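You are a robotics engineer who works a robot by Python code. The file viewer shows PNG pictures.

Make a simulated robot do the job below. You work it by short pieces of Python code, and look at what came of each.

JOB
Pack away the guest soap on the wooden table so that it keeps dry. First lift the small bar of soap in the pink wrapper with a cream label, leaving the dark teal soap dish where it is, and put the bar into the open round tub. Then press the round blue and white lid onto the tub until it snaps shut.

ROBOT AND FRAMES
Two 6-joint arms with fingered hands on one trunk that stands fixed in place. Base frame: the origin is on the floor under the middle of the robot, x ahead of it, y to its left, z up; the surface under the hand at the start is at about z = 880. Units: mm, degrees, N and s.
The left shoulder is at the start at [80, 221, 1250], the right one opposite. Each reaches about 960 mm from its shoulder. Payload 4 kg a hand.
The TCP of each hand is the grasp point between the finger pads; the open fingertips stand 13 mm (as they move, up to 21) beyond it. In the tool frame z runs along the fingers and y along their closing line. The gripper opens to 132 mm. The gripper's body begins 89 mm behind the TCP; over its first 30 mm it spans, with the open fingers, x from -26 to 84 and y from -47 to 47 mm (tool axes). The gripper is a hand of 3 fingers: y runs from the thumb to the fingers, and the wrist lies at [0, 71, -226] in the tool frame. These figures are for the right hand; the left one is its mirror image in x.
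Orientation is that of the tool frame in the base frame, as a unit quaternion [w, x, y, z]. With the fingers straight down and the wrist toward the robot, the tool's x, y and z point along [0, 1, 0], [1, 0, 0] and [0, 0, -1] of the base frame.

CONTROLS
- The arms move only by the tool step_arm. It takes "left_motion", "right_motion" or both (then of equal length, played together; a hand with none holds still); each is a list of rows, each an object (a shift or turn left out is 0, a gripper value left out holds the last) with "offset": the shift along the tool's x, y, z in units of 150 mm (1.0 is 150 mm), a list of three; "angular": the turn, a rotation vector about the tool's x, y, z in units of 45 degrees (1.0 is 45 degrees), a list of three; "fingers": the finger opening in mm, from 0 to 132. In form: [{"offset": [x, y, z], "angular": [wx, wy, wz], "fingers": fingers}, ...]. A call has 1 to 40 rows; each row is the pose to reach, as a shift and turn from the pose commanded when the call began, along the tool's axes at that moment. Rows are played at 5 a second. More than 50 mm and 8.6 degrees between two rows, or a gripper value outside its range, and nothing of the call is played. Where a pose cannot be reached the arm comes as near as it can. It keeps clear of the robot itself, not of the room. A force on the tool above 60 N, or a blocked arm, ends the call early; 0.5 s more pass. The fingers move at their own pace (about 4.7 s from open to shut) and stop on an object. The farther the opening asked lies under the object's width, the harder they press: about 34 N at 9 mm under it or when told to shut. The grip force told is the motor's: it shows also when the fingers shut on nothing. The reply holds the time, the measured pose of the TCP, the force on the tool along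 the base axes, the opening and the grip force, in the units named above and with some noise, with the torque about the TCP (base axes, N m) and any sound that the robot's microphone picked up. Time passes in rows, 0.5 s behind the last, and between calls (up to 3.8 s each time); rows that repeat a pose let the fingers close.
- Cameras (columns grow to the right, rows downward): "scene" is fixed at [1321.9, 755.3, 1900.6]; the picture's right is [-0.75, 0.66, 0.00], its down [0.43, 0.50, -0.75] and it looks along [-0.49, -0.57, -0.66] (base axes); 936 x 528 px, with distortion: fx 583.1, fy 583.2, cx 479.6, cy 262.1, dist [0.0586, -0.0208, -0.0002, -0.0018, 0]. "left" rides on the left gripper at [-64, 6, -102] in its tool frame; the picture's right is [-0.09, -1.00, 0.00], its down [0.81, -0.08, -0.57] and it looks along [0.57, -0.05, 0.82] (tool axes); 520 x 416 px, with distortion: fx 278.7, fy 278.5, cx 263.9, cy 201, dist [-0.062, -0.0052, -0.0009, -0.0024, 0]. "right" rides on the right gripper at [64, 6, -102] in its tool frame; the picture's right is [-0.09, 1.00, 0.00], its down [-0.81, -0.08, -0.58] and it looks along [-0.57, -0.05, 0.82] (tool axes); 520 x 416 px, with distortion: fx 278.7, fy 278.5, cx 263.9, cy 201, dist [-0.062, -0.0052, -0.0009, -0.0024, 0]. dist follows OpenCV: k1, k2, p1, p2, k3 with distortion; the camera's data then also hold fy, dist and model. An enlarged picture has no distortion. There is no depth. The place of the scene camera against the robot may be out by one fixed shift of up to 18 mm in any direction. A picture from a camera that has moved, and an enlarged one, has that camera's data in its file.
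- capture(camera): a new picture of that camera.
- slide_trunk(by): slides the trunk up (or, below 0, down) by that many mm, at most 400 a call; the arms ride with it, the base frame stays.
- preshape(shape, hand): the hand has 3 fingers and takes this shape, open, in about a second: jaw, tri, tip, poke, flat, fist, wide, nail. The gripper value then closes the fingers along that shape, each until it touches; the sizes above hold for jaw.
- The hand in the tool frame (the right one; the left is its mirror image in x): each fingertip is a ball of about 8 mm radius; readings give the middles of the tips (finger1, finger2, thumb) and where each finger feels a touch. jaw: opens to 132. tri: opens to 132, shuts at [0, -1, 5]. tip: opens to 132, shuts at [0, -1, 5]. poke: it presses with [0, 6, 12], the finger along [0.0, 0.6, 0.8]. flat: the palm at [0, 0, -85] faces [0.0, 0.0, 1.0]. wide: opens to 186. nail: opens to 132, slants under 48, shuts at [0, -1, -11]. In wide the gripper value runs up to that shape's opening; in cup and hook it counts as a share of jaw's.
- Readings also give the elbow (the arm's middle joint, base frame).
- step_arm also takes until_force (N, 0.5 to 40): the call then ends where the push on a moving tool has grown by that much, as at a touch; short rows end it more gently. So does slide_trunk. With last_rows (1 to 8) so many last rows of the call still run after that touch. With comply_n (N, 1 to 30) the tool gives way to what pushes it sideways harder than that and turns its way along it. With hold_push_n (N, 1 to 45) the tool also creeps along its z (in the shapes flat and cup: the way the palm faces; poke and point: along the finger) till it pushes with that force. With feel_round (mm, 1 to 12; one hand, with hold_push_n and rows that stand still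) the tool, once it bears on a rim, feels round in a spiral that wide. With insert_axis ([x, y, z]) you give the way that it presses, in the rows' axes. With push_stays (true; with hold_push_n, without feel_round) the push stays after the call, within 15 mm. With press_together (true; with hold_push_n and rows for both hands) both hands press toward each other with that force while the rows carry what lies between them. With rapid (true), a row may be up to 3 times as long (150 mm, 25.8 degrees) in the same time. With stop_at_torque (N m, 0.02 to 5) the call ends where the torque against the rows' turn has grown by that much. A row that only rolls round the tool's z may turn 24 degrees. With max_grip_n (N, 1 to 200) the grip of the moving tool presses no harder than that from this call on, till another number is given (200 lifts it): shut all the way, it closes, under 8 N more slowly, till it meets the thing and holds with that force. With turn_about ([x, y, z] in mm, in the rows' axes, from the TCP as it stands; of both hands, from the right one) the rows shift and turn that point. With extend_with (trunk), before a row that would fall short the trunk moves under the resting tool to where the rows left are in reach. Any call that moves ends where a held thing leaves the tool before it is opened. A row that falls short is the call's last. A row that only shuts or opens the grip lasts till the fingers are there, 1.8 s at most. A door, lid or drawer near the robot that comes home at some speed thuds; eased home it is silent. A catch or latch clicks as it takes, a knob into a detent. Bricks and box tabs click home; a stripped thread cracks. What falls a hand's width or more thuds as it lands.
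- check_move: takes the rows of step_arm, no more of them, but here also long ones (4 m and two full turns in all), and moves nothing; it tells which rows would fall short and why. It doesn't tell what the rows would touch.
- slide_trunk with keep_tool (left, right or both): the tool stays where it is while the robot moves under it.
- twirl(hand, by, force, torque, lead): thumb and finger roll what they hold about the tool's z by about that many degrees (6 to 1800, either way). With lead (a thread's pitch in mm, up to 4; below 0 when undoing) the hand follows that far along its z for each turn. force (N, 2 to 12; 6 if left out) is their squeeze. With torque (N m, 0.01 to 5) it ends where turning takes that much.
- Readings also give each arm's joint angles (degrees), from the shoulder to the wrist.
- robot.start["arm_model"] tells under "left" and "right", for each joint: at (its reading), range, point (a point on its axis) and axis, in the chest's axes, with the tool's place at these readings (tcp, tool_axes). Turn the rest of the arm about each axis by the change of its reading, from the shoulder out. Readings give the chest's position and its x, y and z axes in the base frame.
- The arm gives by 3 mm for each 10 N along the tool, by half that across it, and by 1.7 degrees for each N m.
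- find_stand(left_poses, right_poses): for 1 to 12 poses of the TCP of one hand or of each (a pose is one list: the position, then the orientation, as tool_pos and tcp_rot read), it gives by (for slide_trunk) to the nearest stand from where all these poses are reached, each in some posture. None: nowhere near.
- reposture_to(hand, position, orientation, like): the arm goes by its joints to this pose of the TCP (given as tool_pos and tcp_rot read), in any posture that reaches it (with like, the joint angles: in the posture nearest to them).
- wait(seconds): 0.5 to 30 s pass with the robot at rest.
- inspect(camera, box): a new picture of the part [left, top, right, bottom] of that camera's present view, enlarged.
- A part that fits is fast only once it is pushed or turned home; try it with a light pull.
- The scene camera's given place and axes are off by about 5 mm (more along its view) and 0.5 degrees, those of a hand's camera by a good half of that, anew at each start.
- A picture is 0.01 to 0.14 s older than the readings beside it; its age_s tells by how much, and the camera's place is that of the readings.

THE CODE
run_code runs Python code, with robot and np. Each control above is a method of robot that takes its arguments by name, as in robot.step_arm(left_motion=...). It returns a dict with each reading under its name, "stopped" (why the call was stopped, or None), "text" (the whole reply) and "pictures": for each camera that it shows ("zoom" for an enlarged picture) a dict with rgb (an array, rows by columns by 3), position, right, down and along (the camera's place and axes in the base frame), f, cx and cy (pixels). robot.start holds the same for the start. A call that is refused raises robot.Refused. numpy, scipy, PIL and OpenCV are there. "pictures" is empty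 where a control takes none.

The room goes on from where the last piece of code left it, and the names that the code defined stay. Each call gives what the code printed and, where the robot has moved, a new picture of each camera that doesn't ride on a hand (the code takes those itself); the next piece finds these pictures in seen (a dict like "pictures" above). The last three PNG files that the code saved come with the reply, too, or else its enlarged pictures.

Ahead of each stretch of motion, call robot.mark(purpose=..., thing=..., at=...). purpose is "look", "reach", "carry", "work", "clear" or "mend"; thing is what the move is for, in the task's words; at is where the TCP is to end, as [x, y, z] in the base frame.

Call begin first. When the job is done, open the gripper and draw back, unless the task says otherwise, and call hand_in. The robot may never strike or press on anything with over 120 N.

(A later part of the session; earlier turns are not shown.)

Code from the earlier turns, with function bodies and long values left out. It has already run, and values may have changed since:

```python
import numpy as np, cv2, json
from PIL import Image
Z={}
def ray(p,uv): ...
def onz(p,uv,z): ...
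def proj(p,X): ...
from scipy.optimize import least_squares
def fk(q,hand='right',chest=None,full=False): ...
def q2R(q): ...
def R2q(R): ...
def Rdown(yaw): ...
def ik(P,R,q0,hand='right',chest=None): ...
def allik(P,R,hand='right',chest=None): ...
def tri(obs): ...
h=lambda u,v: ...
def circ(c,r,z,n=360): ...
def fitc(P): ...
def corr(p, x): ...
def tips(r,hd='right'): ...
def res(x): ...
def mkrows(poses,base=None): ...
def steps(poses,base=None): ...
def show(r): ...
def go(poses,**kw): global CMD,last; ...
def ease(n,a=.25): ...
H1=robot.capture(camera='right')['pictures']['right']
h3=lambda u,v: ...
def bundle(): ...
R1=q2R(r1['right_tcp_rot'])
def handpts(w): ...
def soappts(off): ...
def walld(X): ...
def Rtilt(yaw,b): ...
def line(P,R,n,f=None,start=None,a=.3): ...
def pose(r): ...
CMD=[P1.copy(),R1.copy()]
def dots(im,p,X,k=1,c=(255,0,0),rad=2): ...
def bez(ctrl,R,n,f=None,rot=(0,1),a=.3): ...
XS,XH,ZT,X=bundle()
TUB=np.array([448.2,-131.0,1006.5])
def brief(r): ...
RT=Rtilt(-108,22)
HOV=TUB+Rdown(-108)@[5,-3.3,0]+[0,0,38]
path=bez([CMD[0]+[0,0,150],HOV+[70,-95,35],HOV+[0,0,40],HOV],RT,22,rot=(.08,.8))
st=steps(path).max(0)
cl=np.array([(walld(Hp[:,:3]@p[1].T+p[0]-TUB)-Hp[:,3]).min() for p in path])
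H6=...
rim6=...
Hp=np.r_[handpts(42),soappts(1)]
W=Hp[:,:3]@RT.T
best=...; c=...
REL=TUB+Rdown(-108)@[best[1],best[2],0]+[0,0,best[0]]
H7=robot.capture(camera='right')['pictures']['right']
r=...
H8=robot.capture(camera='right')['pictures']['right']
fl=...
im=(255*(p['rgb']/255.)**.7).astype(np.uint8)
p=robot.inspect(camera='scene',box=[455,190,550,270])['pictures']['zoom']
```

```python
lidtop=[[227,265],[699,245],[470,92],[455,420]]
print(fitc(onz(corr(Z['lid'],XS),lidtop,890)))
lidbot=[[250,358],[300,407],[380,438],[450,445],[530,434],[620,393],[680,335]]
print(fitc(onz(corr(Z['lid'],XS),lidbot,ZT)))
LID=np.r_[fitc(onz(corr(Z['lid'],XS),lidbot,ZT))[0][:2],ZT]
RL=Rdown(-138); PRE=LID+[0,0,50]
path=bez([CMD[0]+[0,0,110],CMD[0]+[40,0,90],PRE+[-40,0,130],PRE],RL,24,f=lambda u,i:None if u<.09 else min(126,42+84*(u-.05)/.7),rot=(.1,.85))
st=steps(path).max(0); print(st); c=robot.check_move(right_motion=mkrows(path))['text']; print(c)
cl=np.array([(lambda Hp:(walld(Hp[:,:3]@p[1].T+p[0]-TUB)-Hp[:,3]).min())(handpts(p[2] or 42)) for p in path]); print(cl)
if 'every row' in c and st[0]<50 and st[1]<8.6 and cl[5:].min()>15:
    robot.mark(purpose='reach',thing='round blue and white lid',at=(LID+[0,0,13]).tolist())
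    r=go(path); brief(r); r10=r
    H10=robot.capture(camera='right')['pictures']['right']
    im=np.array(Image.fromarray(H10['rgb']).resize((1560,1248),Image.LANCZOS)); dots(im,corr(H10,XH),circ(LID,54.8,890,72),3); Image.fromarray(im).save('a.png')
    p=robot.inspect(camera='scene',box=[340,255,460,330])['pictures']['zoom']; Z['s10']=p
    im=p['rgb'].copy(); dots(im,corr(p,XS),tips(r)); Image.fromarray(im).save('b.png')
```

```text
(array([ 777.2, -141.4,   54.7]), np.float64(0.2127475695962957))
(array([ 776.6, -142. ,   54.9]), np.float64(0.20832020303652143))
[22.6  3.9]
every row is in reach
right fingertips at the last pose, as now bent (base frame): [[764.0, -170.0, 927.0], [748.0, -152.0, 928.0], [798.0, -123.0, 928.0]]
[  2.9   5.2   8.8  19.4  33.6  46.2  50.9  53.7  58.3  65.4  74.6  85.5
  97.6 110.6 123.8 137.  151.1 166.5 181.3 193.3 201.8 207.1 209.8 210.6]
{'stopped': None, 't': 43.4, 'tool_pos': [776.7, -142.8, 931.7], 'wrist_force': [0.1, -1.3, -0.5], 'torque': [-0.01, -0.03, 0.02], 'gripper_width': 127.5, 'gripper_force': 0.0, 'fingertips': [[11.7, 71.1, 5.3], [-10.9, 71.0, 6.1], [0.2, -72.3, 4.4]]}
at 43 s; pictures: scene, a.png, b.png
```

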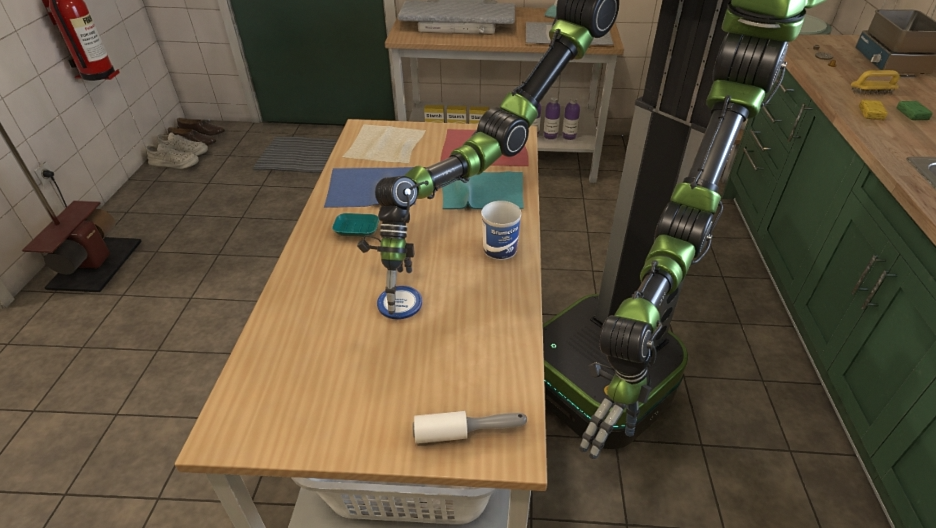

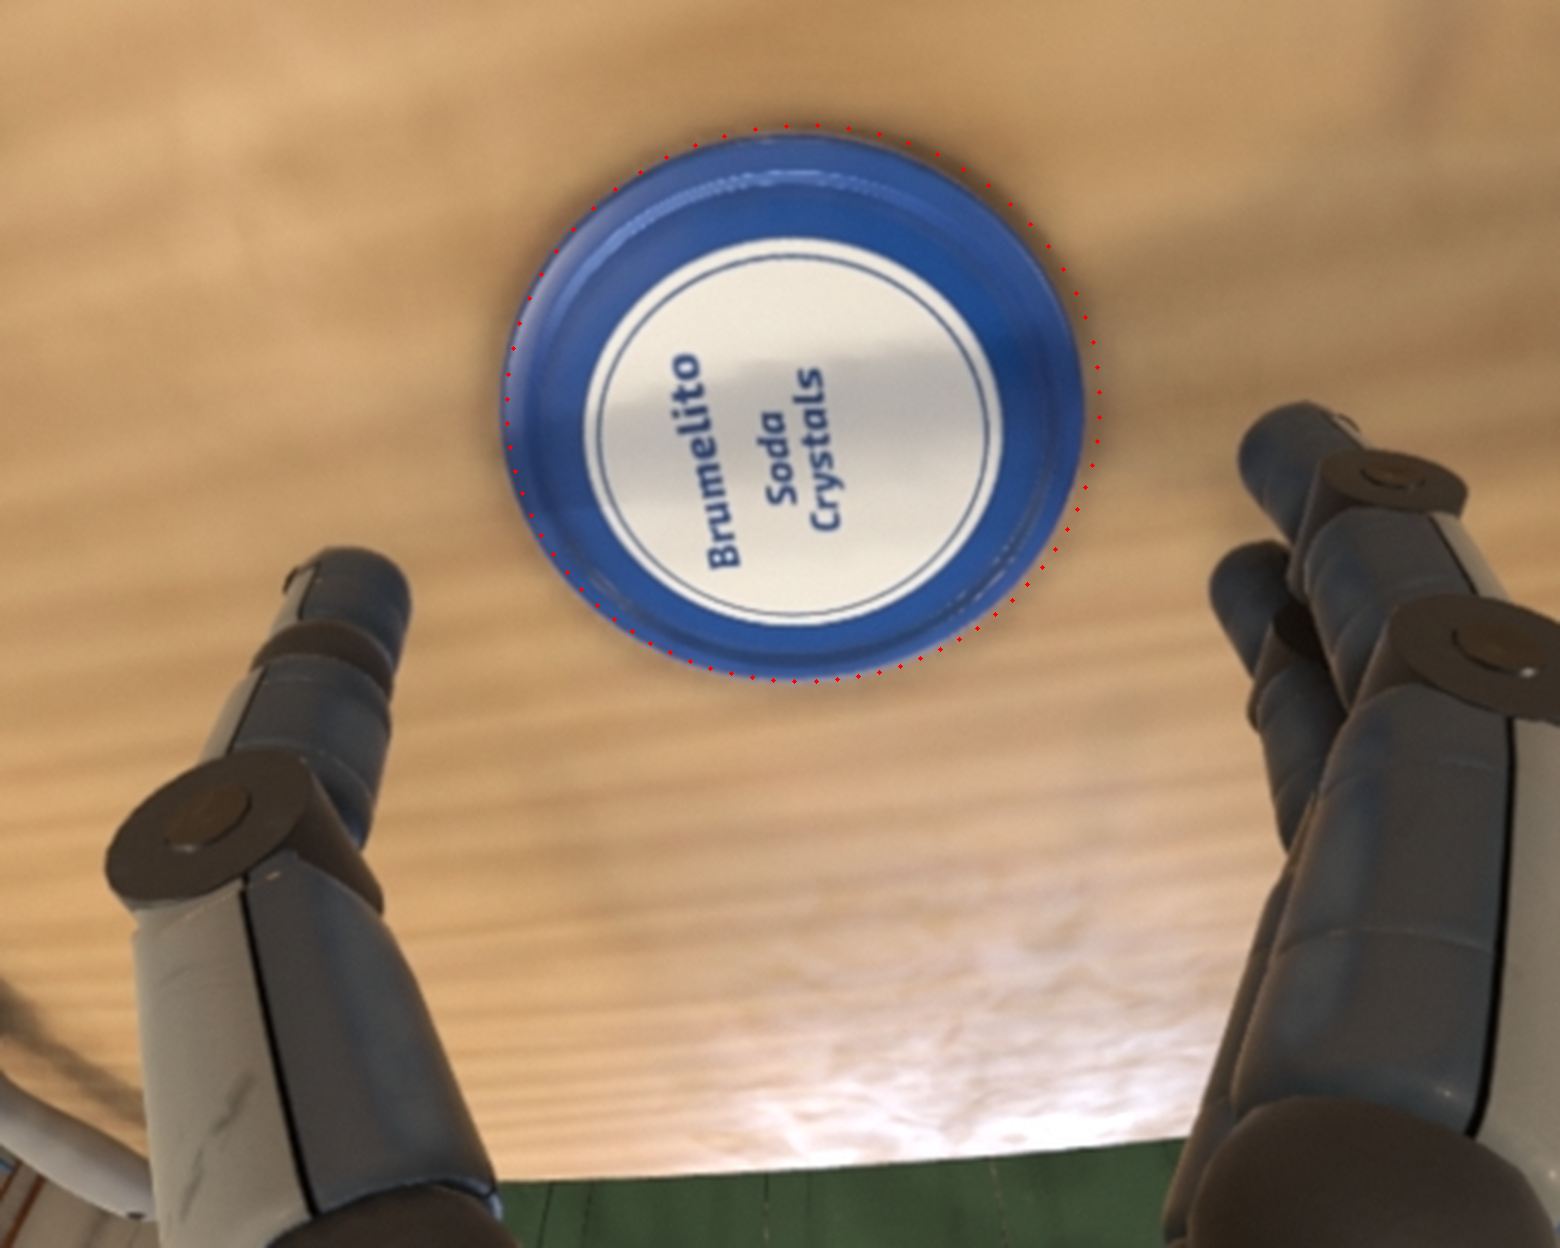

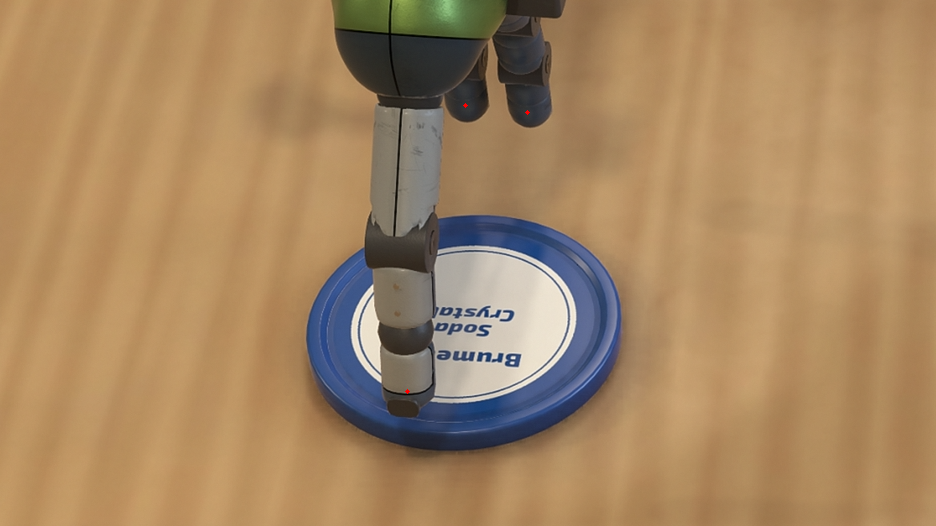

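```python
def white_edge(p,seed):
    im=cv2.resize(p['rgb'],None,fx=3,fy=3,interpolation=cv2.INTER_CUBIC).astype(float)
    m=((im[...,0]/(im[...,2]+1))>.8).astype(np.uint8)
    blue=1-m; n,lab,stt,_=cv2.connectedComponentsWithStats(blue)
    return im,m
def radial(p,c,z,r0,r1,fn,n=72):
    out=[]; im=cv2.GaussianBlur(p['rgb'].astype(np.float32),(0,0),.6); g=fn(im); rs=np.arange(r0,r1,.1)
    from scipy.ndimage import map_coordinates
    for a in np.linspace(0,2*np.pi,n,endpoint=False):
        X=np.stack([c[0]+rs*np.cos(a),c[1]+rs*np.sin(a),np.full(len(rs),z)],1); uv=proj(p,X)
        v=map_coordinates(g,[uv[:,1],uv[:,0]],order=3,mode='nearest'); d=np.gradient(v); out.append(uv[np.argmax(d)])
    return np.array(out)
def fitr(P):
    P=np.array(P)[:,:2]; r=least_squares(lambda x:np.linalg.norm(P-x[:2],axis=1)-x[2],np.r_[P.mean(0),np.linalg.norm(P-P.mean(0),axis=1).mean()],loss='cauchy',f_scale=.3); return r.x,round(float(np.median(np.abs(r.fun))),2)
hc=corr(H10,XH); sc=corr(Z['lid'],XS)
eh=radial(hc,LID,888,35.5,43,lambda im:-im[...,0]); es=radial(sc,LID,888,36,43,lambda im:-cv2.GaussianBlur(im[...,0],(0,0),3))
for z in [885,887,889]: print(z,fitr(onz(hc,eh,z)),fitr(onz(sc,es,z)))
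L2=fitr(onz(hc,eh,887.5))[0][:2]; P10,_=pose(r10)
tgt=CMD[0]+np.r_[L2-P10[:2],0]; print(tgt)
r=go(line(np.r_[tgt[:2],902],RL,4,120)); brief(r)
r=go(line(np.r_[tgt[:2],888],RL,8,a=.05),until_force=3); brief(r)
H11=robot.capture(camera='right')['pictures']['right']
Image.fromarray(H11['rgb']).resize((1040,832),Image.LANCZOS).save('a.png')
if r['stopped']:
    r=go([(CMD[0],CMD[1],0)]*4,max_grip_n=14,hold_push_n=4); brief(r); r12=r
H12=robot.capture(camera='right')['pictures']['right']
Image.fromarray(H12['rgb']).resize((1560,1248),Image.LANCZOS).save('c.png')
p=robot.inspect(camera='scene',box=[350,268,450,328])['pictures']['zoom']; Image.fromarray(p['rgb']).save('b.png')
```

```text
885 (array([ 776.6, -138.7,   40.1]), 0.05) (array([ 775. , -145.7,   39.5]), 0.03)
887 (array([ 777.1, -139.4,   39.6]), 0.05) (array([ 776. , -143.9,   39.4]), 0.03)
889 (array([ 777.7, -140.1,   39. ]), 0.05) (array([ 777.1, -142.2,   39.3]), 0.03)
[ 777.2 -138.8  931.5]
{'stopped': None, 't': 45.6, 'tool_pos': [776.8, -138.0, 902.4], 'wrist_force': [-0.1, 0.0, -0.2], 'torque': [-0.02, -0.05, 0.03], 'gripper_width': 120.2, 'gripper_force': 0.2, 'fingertips': [[12.0, 67.8, 5.0], [-11.9, 68.3, 5.3], [0.1, -69.1, 4.3]]}
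{'stopped': "stopped in row 8 (right hand): the force on the tool changed by as much as was asked; the commanded pose now lies on the row's line, as far along as the tool got", 't': 47.8, 'tool_pos': [779.0, -138.4, 891.1], 'wrist_force': [0.2, 0.5, 1.4], 'torque': [0.02, 0.04, -0.03], 'gripper_width': 120.2, 'gripper_force': 0.1, 'fingertips': [[12.0, 67.8, 5.0], [-11.9, 68.3, 5.3], [0.1, -69.1, 4.3]], 'touch': [None, [-12.1, 68.2, 13.2], [0.2, -68.6, 13.8]]}
{'stopped': None, 't': 49.8, 'tool_pos': [778.7, -138.7, 891.4], 'wrist_force': [-0.7, 0.9, 3.6], 'mean force': [-1.05, -0.23, 4.14], 'torque': [-0.09, 0.16, -0.01], 'gripper_width': 104.0, 'gripper_force': 14.0, 'fingertips': [[12.3, 61.2, 5.1], [-12.5, 61.5, 4.6], [0.5, -61.6, 4.6]], 'touch': [[10.0, 56.6, 6.4], [-10.6, 57.0, 7.4], [-1.6, -54.7, 3.8]]}
at 50 s; pictures: scene, a.png, c.png, b.png
```

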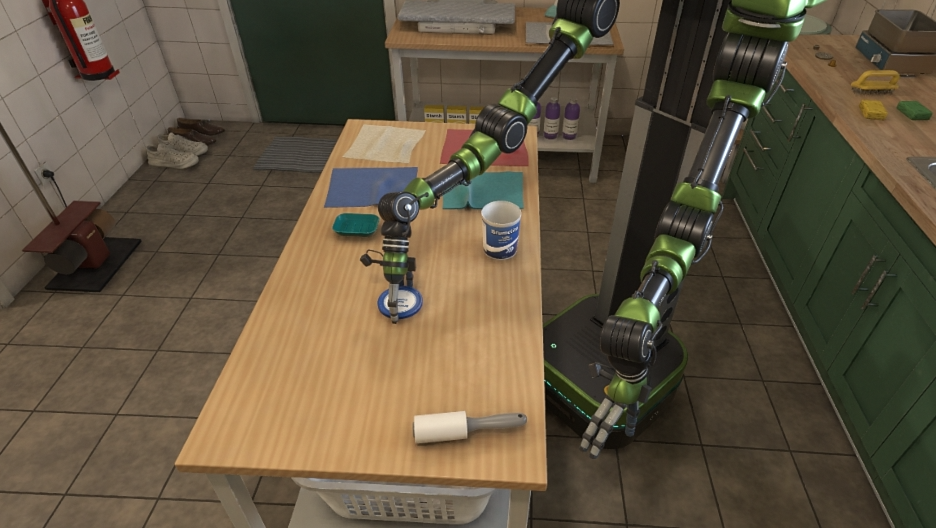

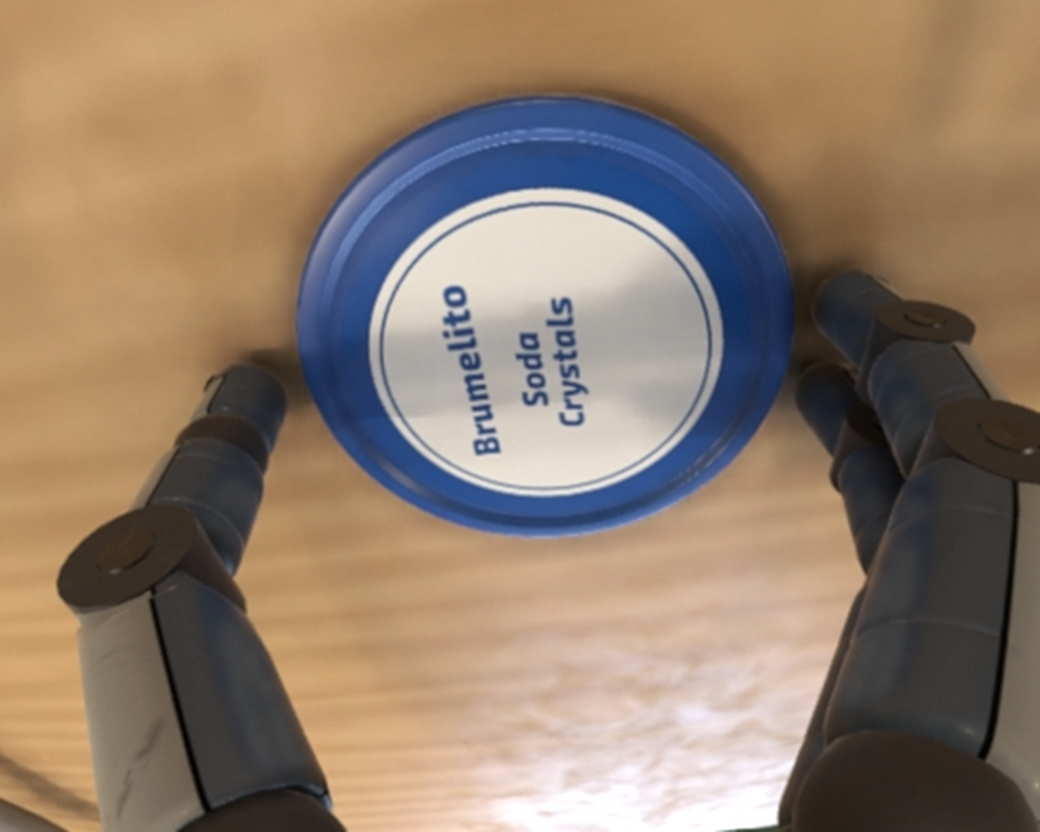

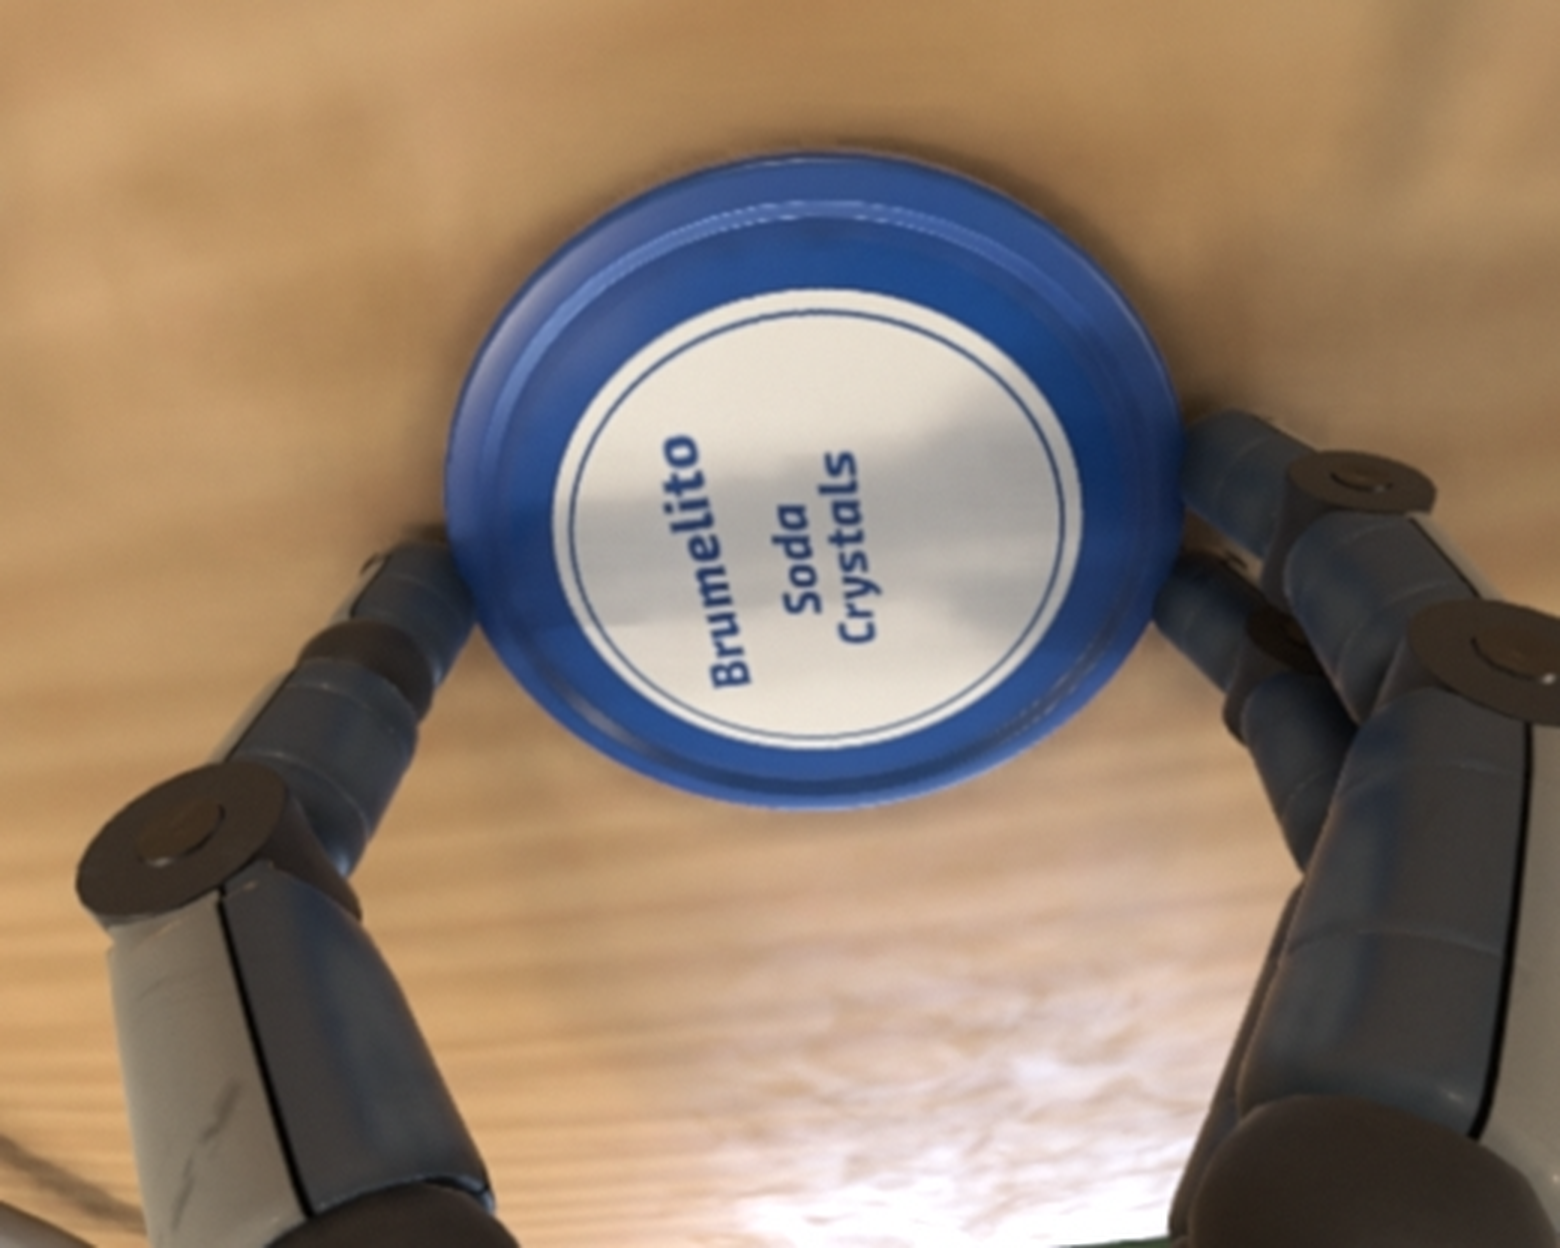

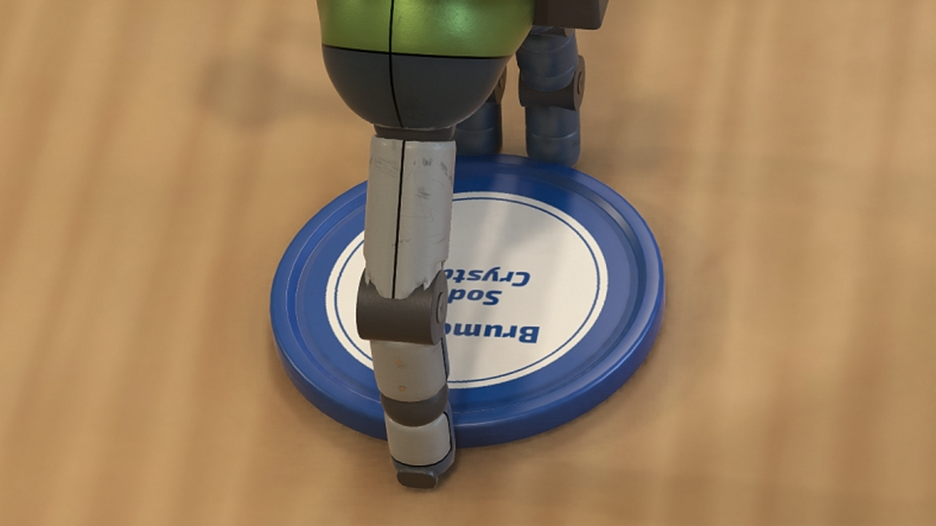

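```python
def toolcam(p):
    q=dict(p); A=np.stack([H1['right'],H1['down'],H1['along']],1); A=R1.T@A
    q.update(position=np.array([64,6,-102.]),right=A[:,0],down=A[:,1],along=A[:,2]); return corr(q,XH)
def lidpose(p,c0=(0,0),z0=3):
    tc=toolcam(p); e=radial(tc,c0,z0,35.5,44,lambda im:-im[...,0]); d=ray(tc,e); o=tc['position']
    def f(x):
        n=np.array([x[3],x[4],1]); n/=np.linalg.norm(n); X=o+d*(((x[:3]-o)@n)/(d@n))[:,None]; return np.linalg.norm(X-x[:3],axis=1)-39.5
    r=least_squares(f,[*c0,z0,0,0],loss='cauchy',f_scale=.3); return r.x[:3],np.degrees(r.x[3:]),round(float(np.median(np.abs(r.fun))),2)
print('on table',lidpose(H11),lidpose(H12))
RP=Rdown(-135); OV=np.array([TUB[0],TUB[1],1036.])
robot.mark(purpose='carry',thing='round blue and white lid onto the tub',at=[TUB[0],TUB[1],1014])
r=go(line(CMD[0]+[0,0,20],RL,4)); brief(r)
H13=robot.capture(camera='right')['pictures']['right']; lp=lidpose(H13); l0=lidpose(H12); print(lp)
if r['stopped'] is None and np.abs(lp[0]-l0[0]).max()<1.2 and np.abs(lp[1]-l0[1]).max()<2:
    path=bez([CMD[0]+[0,0,130],OV+[110,0,35],OV+[0,0,35],OV],RP,24,rot=(.08,.8))
    st=steps(path).max(0); print(st); c=robot.check_move(right_motion=mkrows(path))['text']; print(c)
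    Hp=np.r_[handpts(108),np.c_[circ([0,0],52,10,24),np.full(24,3)]]
    cl=np.array([(walld(Hp[:,:3]@p[1].T+p[0]-TUB)-Hp[:,3]).min() for p in path]); print(cl)
    if 'every row' in c and st[0]<50 and cl.min()>12:
        r=go(path); brief(r); r14=r
H14=robot.capture(camera='right')['pictures']['right']; print(lidpose(H14))
im=np.array(Image.fromarray(H14['rgb']).resize((1560,1248),Image.LANCZOS)); dots(im,corr(H14,XH),circ(TUB,51.7,TUB[2],72),3); Image.fromarray(im).save('a.png')
p=robot.inspect(camera='scene',box=[455,178,550,248])['pictures']['zoom']; Z['s14']=p; Image.fromarray(p['rgb']).save('b.png')
```

```text
on table (array([1.7, 0.8, 4.6]), array([0.4, 0.1]), 0.03) (array([0.8, 0.6, 4.6]), array([ 0.2, -0.2]), 0.03)
{'stopped': None, 't': 51.0, 'tool_pos': [776.4, -139.2, 911.5], 'wrist_force': [0.4, 0.2, 0.0], 'torque': [-0.03, 0.03, 0.01], 'gripper_width': 104.0, 'gripper_force': 14.3, 'fingertips': [[12.3, 61.2, 5.1], [-12.7, 60.2, 5.2], [0.5, -61.6, 4.6]], 'touch': [[10.1, 54.6, 4.9], [-11.1, 55.4, 4.8], [-1.1, -54.9, 4.3]]}
(array([0.8, 0.3, 4.6]), array([ 0.2, -0.3]), 0.02)
[21.6  0.3]
every row is in reach
right fingertips at the last pose, as now bent (base frame): [[412.0, -182.0, 1029.0], [396.0, -165.0, 1029.0], [490.0, -88.0, 1031.0]]
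[217.4 216.7 214.5 209.5 200.9 188.3 172.8 156.5 139.9 123.4 106.2  88.1
  70.3  54.4  42.3  37.6  39.2  39.9  38.8  36.2  31.6  25.   18.8  16.5]
{'stopped': None, 't': 56.9, 'tool_pos': [446.9, -131.6, 1034.8], 'wrist_force': [0.8, -0.2, -0.5], 'torque': [-0.02, -0.01, 0.01], 'gripper_width': 104.0, 'gripper_force': 13.7, 'fingertips': [[12.3, 61.2, 5.1], [-12.7, 60.2, 5.2], [0.5, -61.6, 4.6]], 'touch': [[10.0, 54.9, 5.0], [-10.8, 55.3, 5.5], [-0.3, -55.0, 4.0]]}
(array([0.8, 0.3, 4.6]), array([ 0.3, -0.2]), 0.03)
at 57 s; pictures: scene, a.png, b.png
```

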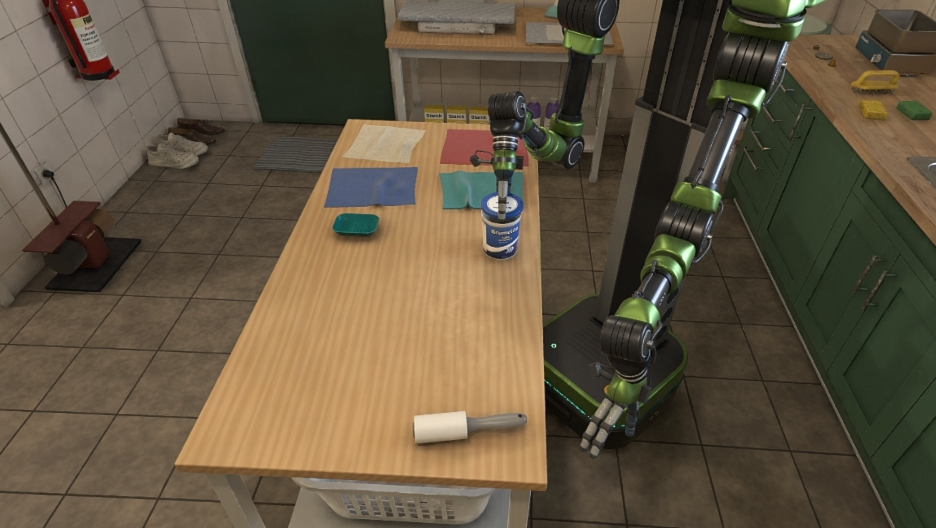

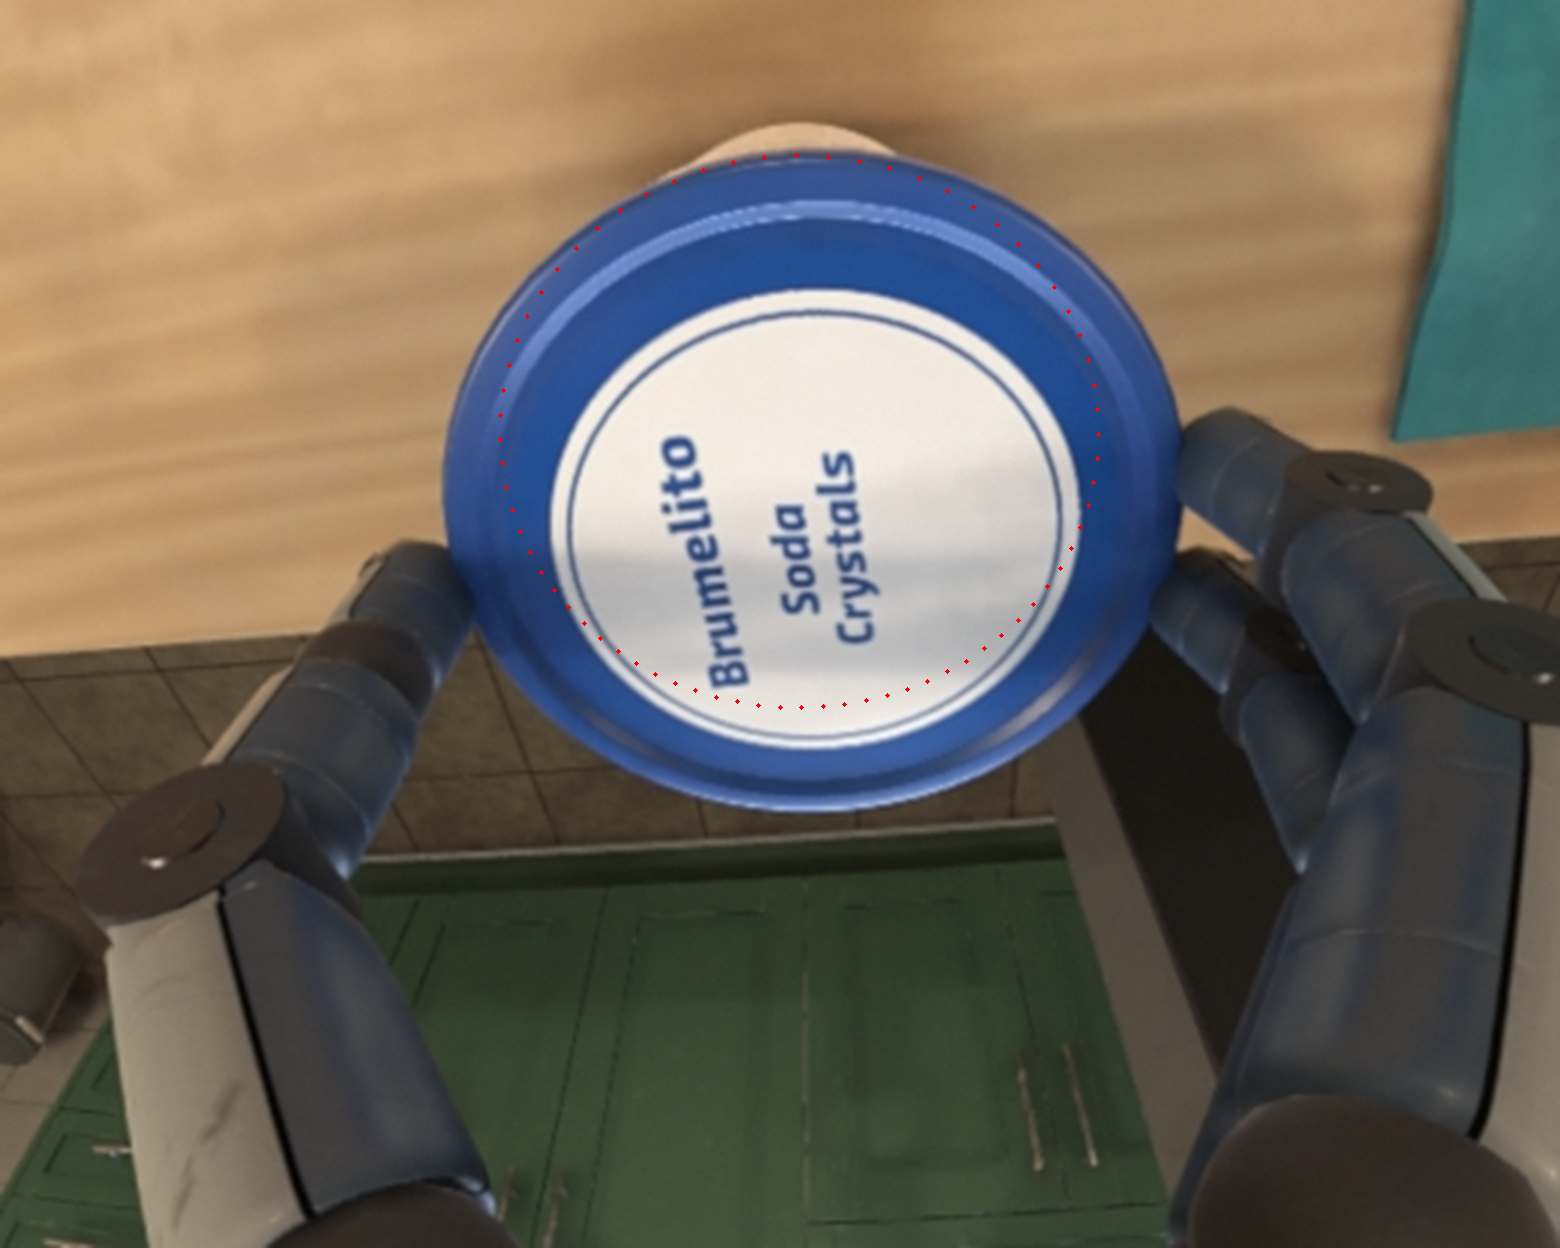

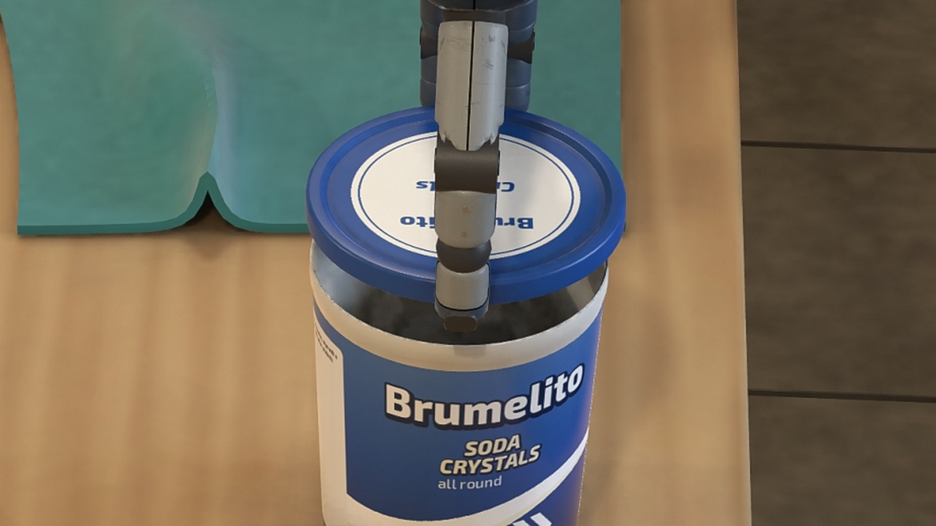

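```python
P14,R14=pose(r14); lc=P14+R14@[0.8,0.3,4.6]; print('lid by hand',lc,np.degrees(R14[:2,2]))
sc=corr(Z['s14'],XS)
e=radial(sc,lc,lc[2],36,43,lambda im:-cv2.GaussianBlur(im[...,0],(0,0),2)); e=e[(e[:,0]<425)|(e[:,0]>510)]
print('lid by scene',fitr(onz(sc,e,lc[2])))
rim14=[[310,255],[316,280],[335,305],[370,326],[410,339],[460,345],[510,341],[555,325],[585,305],[602,283],[608,264]]
for z in [1004.5,1006.5]: print('rim by scene',z,fitc(onz(sc,rim14,z)))
p=robot.inspect(camera='right',box=[205,15,325,111])['pictures']['zoom']; Z['h14']=p
im=np.array(Image.fromarray(p['rgb']).resize((1040,2*p['rgb'].shape[0]),Image.LANCZOS)); dots(im,corr(p,XH),circ(TUB,45.8,880.5,72),2); Image.fromarray(im).save('a.png')
im=np.array(Image.fromarray(Z['s14']['rgb']).resize((1872,1052),Image.LANCZOS))
for uv in rim14+e.tolist(): cv2.circle(im,(int(uv[0]*2+1),int(uv[1]*2+1)),2,(255,0,0),-1)
Image.fromarray(im[150:850,500:1400]).save('b.png')
print(H14['position'],p['position'],P14+R14@[64,6,-102])
```

```text
lid by hand [ 447.3 -132.4 1030.2] [0.3 0.1]
lid by scene (array([ 444.2, -134.5,   39.3]), 0.14)
rim by scene 1004.5 (array([ 445.7, -135.3,   51.7]), np.float64(0.393756464394194))
rim by scene 1006.5 (array([ 447.6, -133.3,   51.6]), np.float64(0.392880606013982))
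[ 486.4 -181.  1137.5] [ 486.4 -181.  1137.5] [ 487.1 -181.5 1136.9]
at 57 s; pictures: a.png, b.png
```

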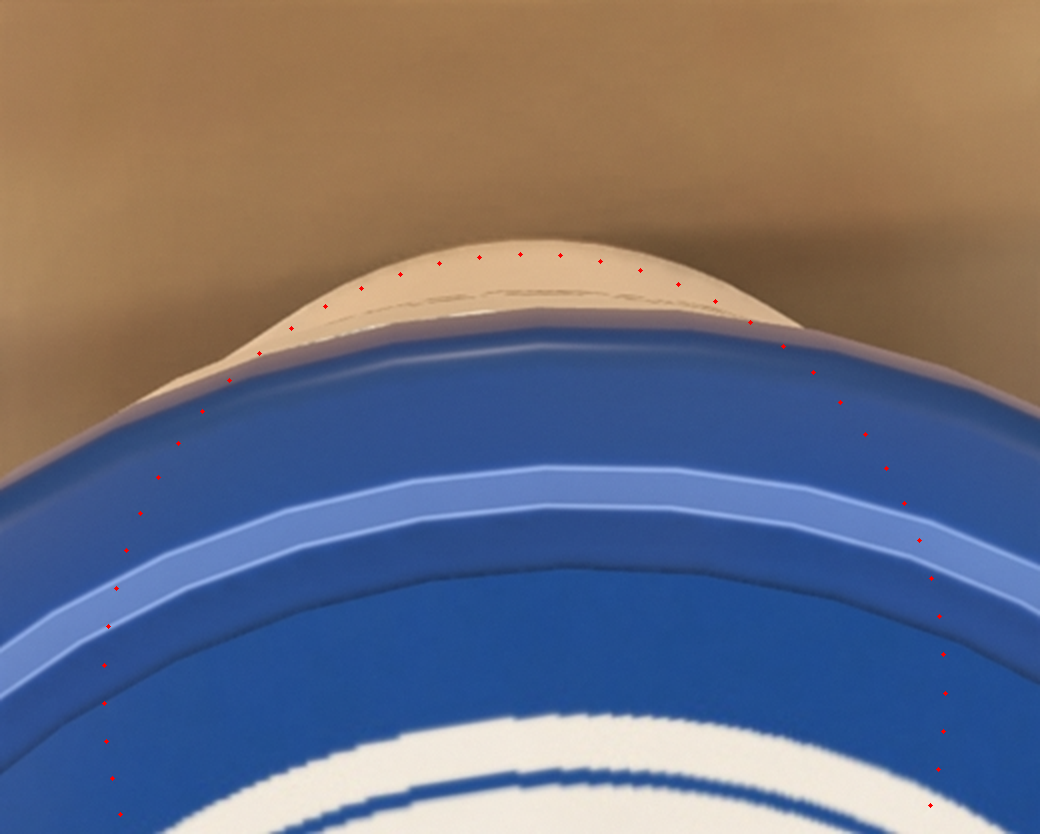

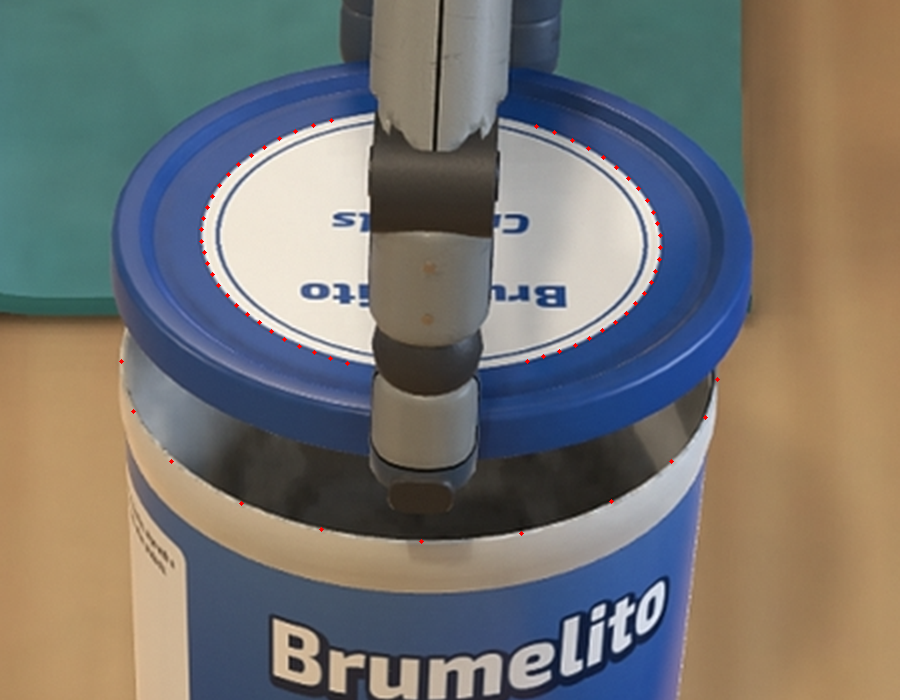

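```python
Rn=RP@R14.T@CMD[1]; T=CMD[0]+[2.5,0.1,0]
path=[(np.r_[CMD[0][:2]+(T[:2]-CMD[0][:2])*min(1,(i+1)/2),z],Rn,None) for i,z in enumerate([1032.5,1028.5,1025,1022.5,1020.5,1019,1017.5,1016,1014.5,1013,1011.5,1010,1008.5,1007])]
r=go(path,until_force=4); brief(r); r15=r; print([l for l in r['text'].split('\n') if 'heard' in l])
H15=robot.capture(camera='right')['pictures']['right']; print(lidpose(H15))
def sceneLid(r,H):
    P,R=pose(r); lc=P+R@lidpose(H)[0]
    p=robot.inspect(camera='scene',box=[455,190,550,270])['pictures']['zoom']; sc=corr(p,XS)
    e=radial(sc,lc-[2,2,0],lc[2],36,43,lambda im:-cv2.GaussianBlur(im[...,0],(0,0),2)); e=e[(e[:,0]<420)|(e[:,0]>505)]
    print('lid hand',lc,'scene',fitr(onz(sc,e,lc[2])))
    return p
p=sceneLid(r,H15); Z['s15']=p
Image.fromarray(p['rgb'][:,230:700]).resize((940,1052),Image.LANCZOS).save('b.png')
p=robot.inspect(camera='right',box=[205,15,325,111])['pictures']['zoom']; Image.fromarray(p['rgb']).save('a.png')
```

```text
{'stopped': "stopped in row 9 (right hand): the force on the tool changed by as much as was asked; the commanded pose now lies on the row's line, as far along as the tool got", 't': 59.2, 'tool_pos': [450.1, -130.1, 1017.6], 'wrist_force': [-1.0, -0.2, 0.9], 'torque': [-0.08, 0.06, -0.03], 'gripper_width': 104.0, 'gripper_force': 13.8, 'fingertips': [[12.3, 61.2, 5.1], [-12.7, 60.2, 5.2], [0.5, -61.6, 4.6]], 'touch': [[9.7, 55.0, 5.1], [-10.9, 54.8, 5.0], [-1.2, -54.8, 3.9]]}
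[]
(array([0.7, 0.3, 4.3]), array([ 0.3, -0.1]), 0.03)
lid hand [ 450.4 -130.8 1013.3] scene (array([ 448.4, -133.1,   39.4]), 0.05)
at 59 s; pictures: scene, b.png, a.png
```

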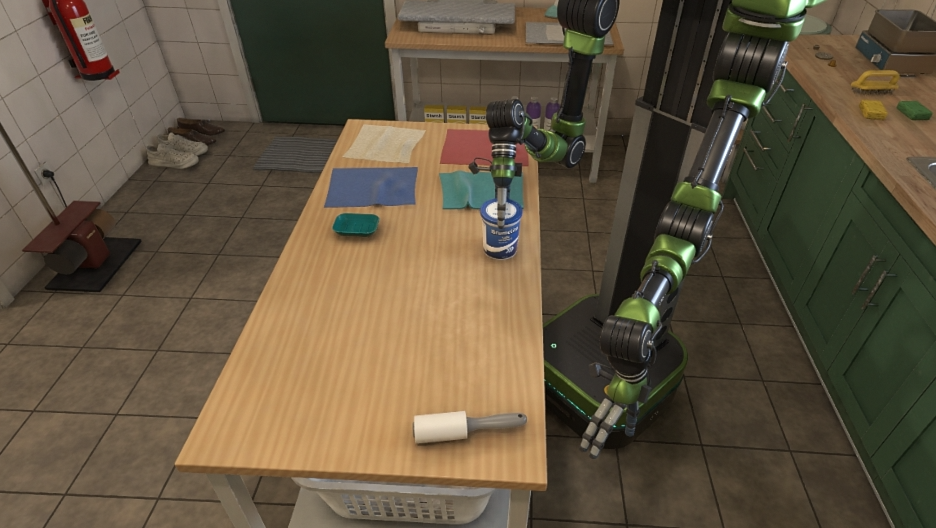

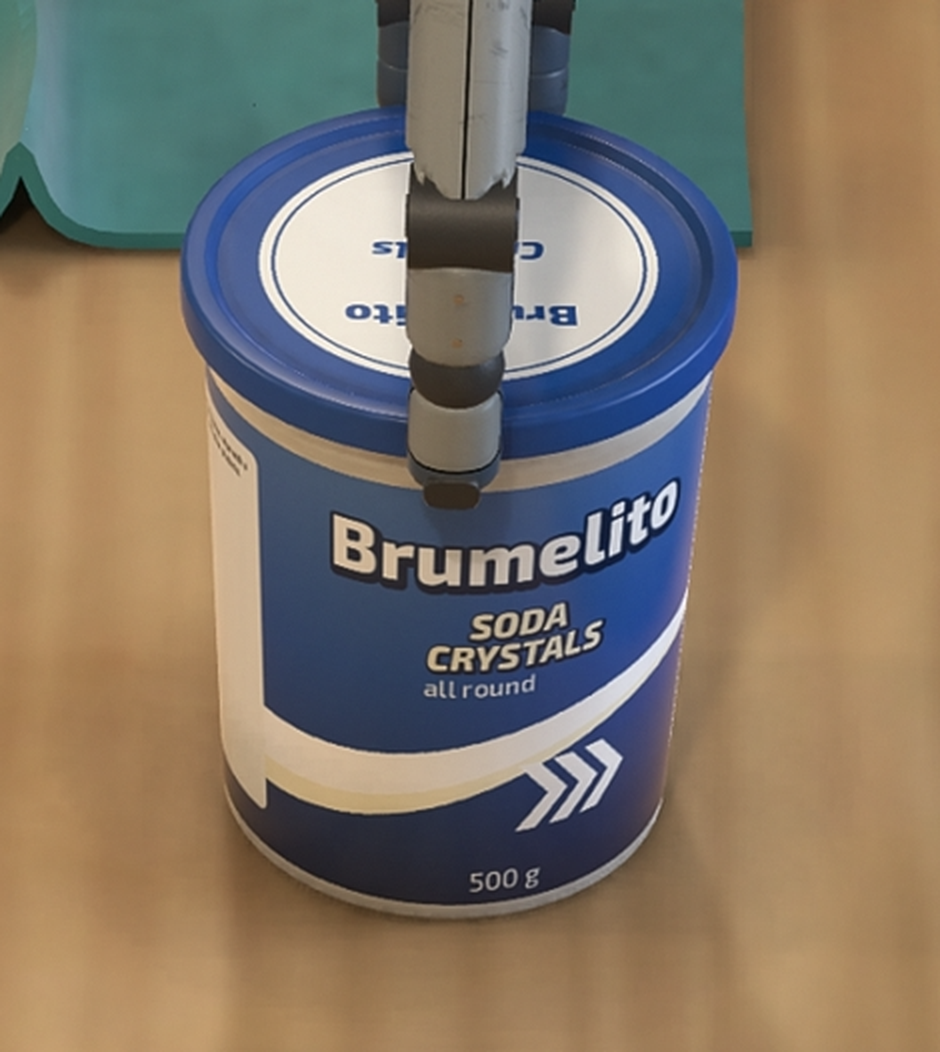

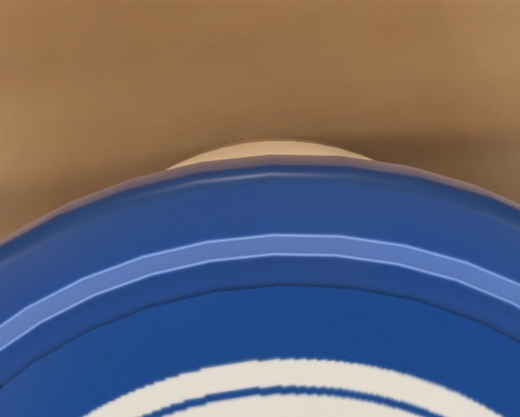

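```python
def basefit(p,z=880):
    hc=corr(p,XH); out=[]
    from scipy.ndimage import map_coordinates
    g=cv2.GaussianBlur(p['rgb'].astype(np.float32).sum(2),(0,0),1); rs=np.arange(43,52,.05)
    for a in np.radians(np.arange(-45-21,-45+25,1.5)):
        X=np.stack([449.5+rs*np.cos(a),-132+rs*np.sin(a),np.full(len(rs),z)],1); uv=proj(hc,X)
        v=map_coordinates(g,[uv[:,1],uv[:,0]],order=3); out.append(uv[np.argmin(np.gradient(v))])
    out=np.array(out); P=onz(hc,out,z)[:,:2]
    r=least_squares(lambda x:np.linalg.norm(P-x,axis=1)-45.8,[449,-132],loss='cauchy',f_scale=.1)
    return r.x,np.median(np.abs(r.fun)),out
def lidinpic(p,H):
    tc=toolcam(H); hc=corr(p,XH); A=lambda q:np.stack([q['right'],q['down'],q['along']],1)
    return hc['position']+A(hc)@A(tc).T@(lidpose(H)[0]-tc['position'])
p15=robot.inspect(camera='right',box=[225,20,311,89])['pictures']['zoom']
for p,H in[(Z['h14'],H14),(p15,H15)]:
    b=basefit(p); l=lidinpic(p,H); print(b[:2],l,'tub-lid in tool',np.r_[b[0]-l[:2],0]@RP)
im=np.array(Image.fromarray(p15['rgb']).resize((1040,2*p15['rgb'].shape[0]),Image.LANCZOS))
for uv in b[2]: cv2.circle(im,(int(uv[0]*2+1),int(uv[1]*2+1)),1,(255,0,0),-1)
Image.fromarray(im).save('a.png'); print(np.degrees(pose(r15)[1][:2,2]))
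```

```text
(array([ 449.3, -131.9]), np.float64(0.0648541524556876)) [ 446.8 -131.6 1030.9] tub-lid in tool [ 2.  -1.6  0. ]
(array([ 449.1, -131. ]), np.float64(0.06510745011433983)) [ 450.5 -130.6 1015. ] tub-lid in tool [-0.7  1.3  0. ]
[ 0. -0.]
at 59 s; pictures: a.png
```

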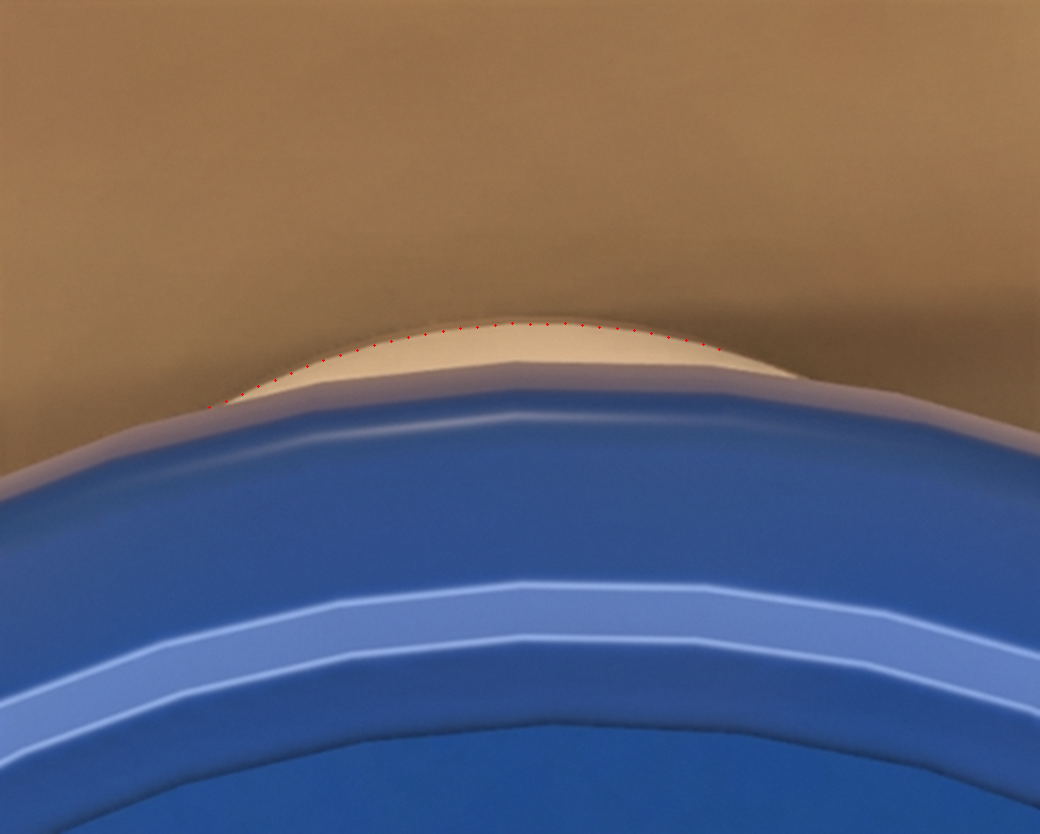

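```python
robot.mark(purpose='work',thing='press the round blue and white lid onto the tub',at=[449,-131,1010])
T=CMD[0]+RP@[-.5,1.5,0]; Rn=CMD[1]
path=[(T+[0,0,dz],Rn,None) for dz in [0.8,0.3,-.7,-1.7,-2.7,-3.7,-4.7,-5.7,-6.7,-7.7,-8.7,-9.7,-10.7]]
r=go(path,until_force=9,max_grip_n=22); brief(r); r16=r; print([l for l in r['text'].split('\n') if 'heard' in l])
H16=robot.capture(camera='right')['pictures']['right']; print(lidpose(H16))
p=sceneLid(r,H16); Z['s16']=p
Image.fromarray(p['rgb'][:,230:700]).resize((940,1052),Image.LANCZOS).save('b.png')
p=robot.inspect(camera='right',box=[225,20,311,89])['pictures']['zoom']; Image.fromarray(p['rgb']).save('a.png')
b=basefit(p); l=lidinpic(p,H16); print(b[:2],l,'tub-lid in tool',np.r_[b[0]-l[:2],0]@RP)
```

```text
{'stopped': "stopped in row 11 (right hand): the force on the tool changed by as much as was asked; the commanded pose now lies on the row's line, as far along as the tool got", 't': 62.0, 'tool_pos': [448.4, -131.7, 1015.1], 'wrist_force': [-0.5, -0.5, 1.5], 'torque': [0.08, -0.05, -0.04], 'gripper_width': 101.2, 'gripper_force': 21.6, 'fingertips': [[11.5, 60.8, 3.8], [-12.7, 60.2, 5.2], [0.1, -60.4, 4.1]], 'touch': [[9.5, 54.6, 5.2], [-11.0, 54.3, 5.5], [-0.9, -55.4, 2.1]]}
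[]
(array([0.4, 0.3, 3.5]), array([ 0.5, -1. ]), 0.02)
lid hand [ 448.5 -132.2 1011.6] scene (array([ 445.7, -134.2,   39. ]), 0.4)
(array([ 447.9, -131.1]), np.float64(0.06617604816003819)) [ 447.3 -131.3 1011.8] tub-lid in tool [ 0.3 -0.6  0. ]
at 62 s; pictures: scene, b.png, a.png
```

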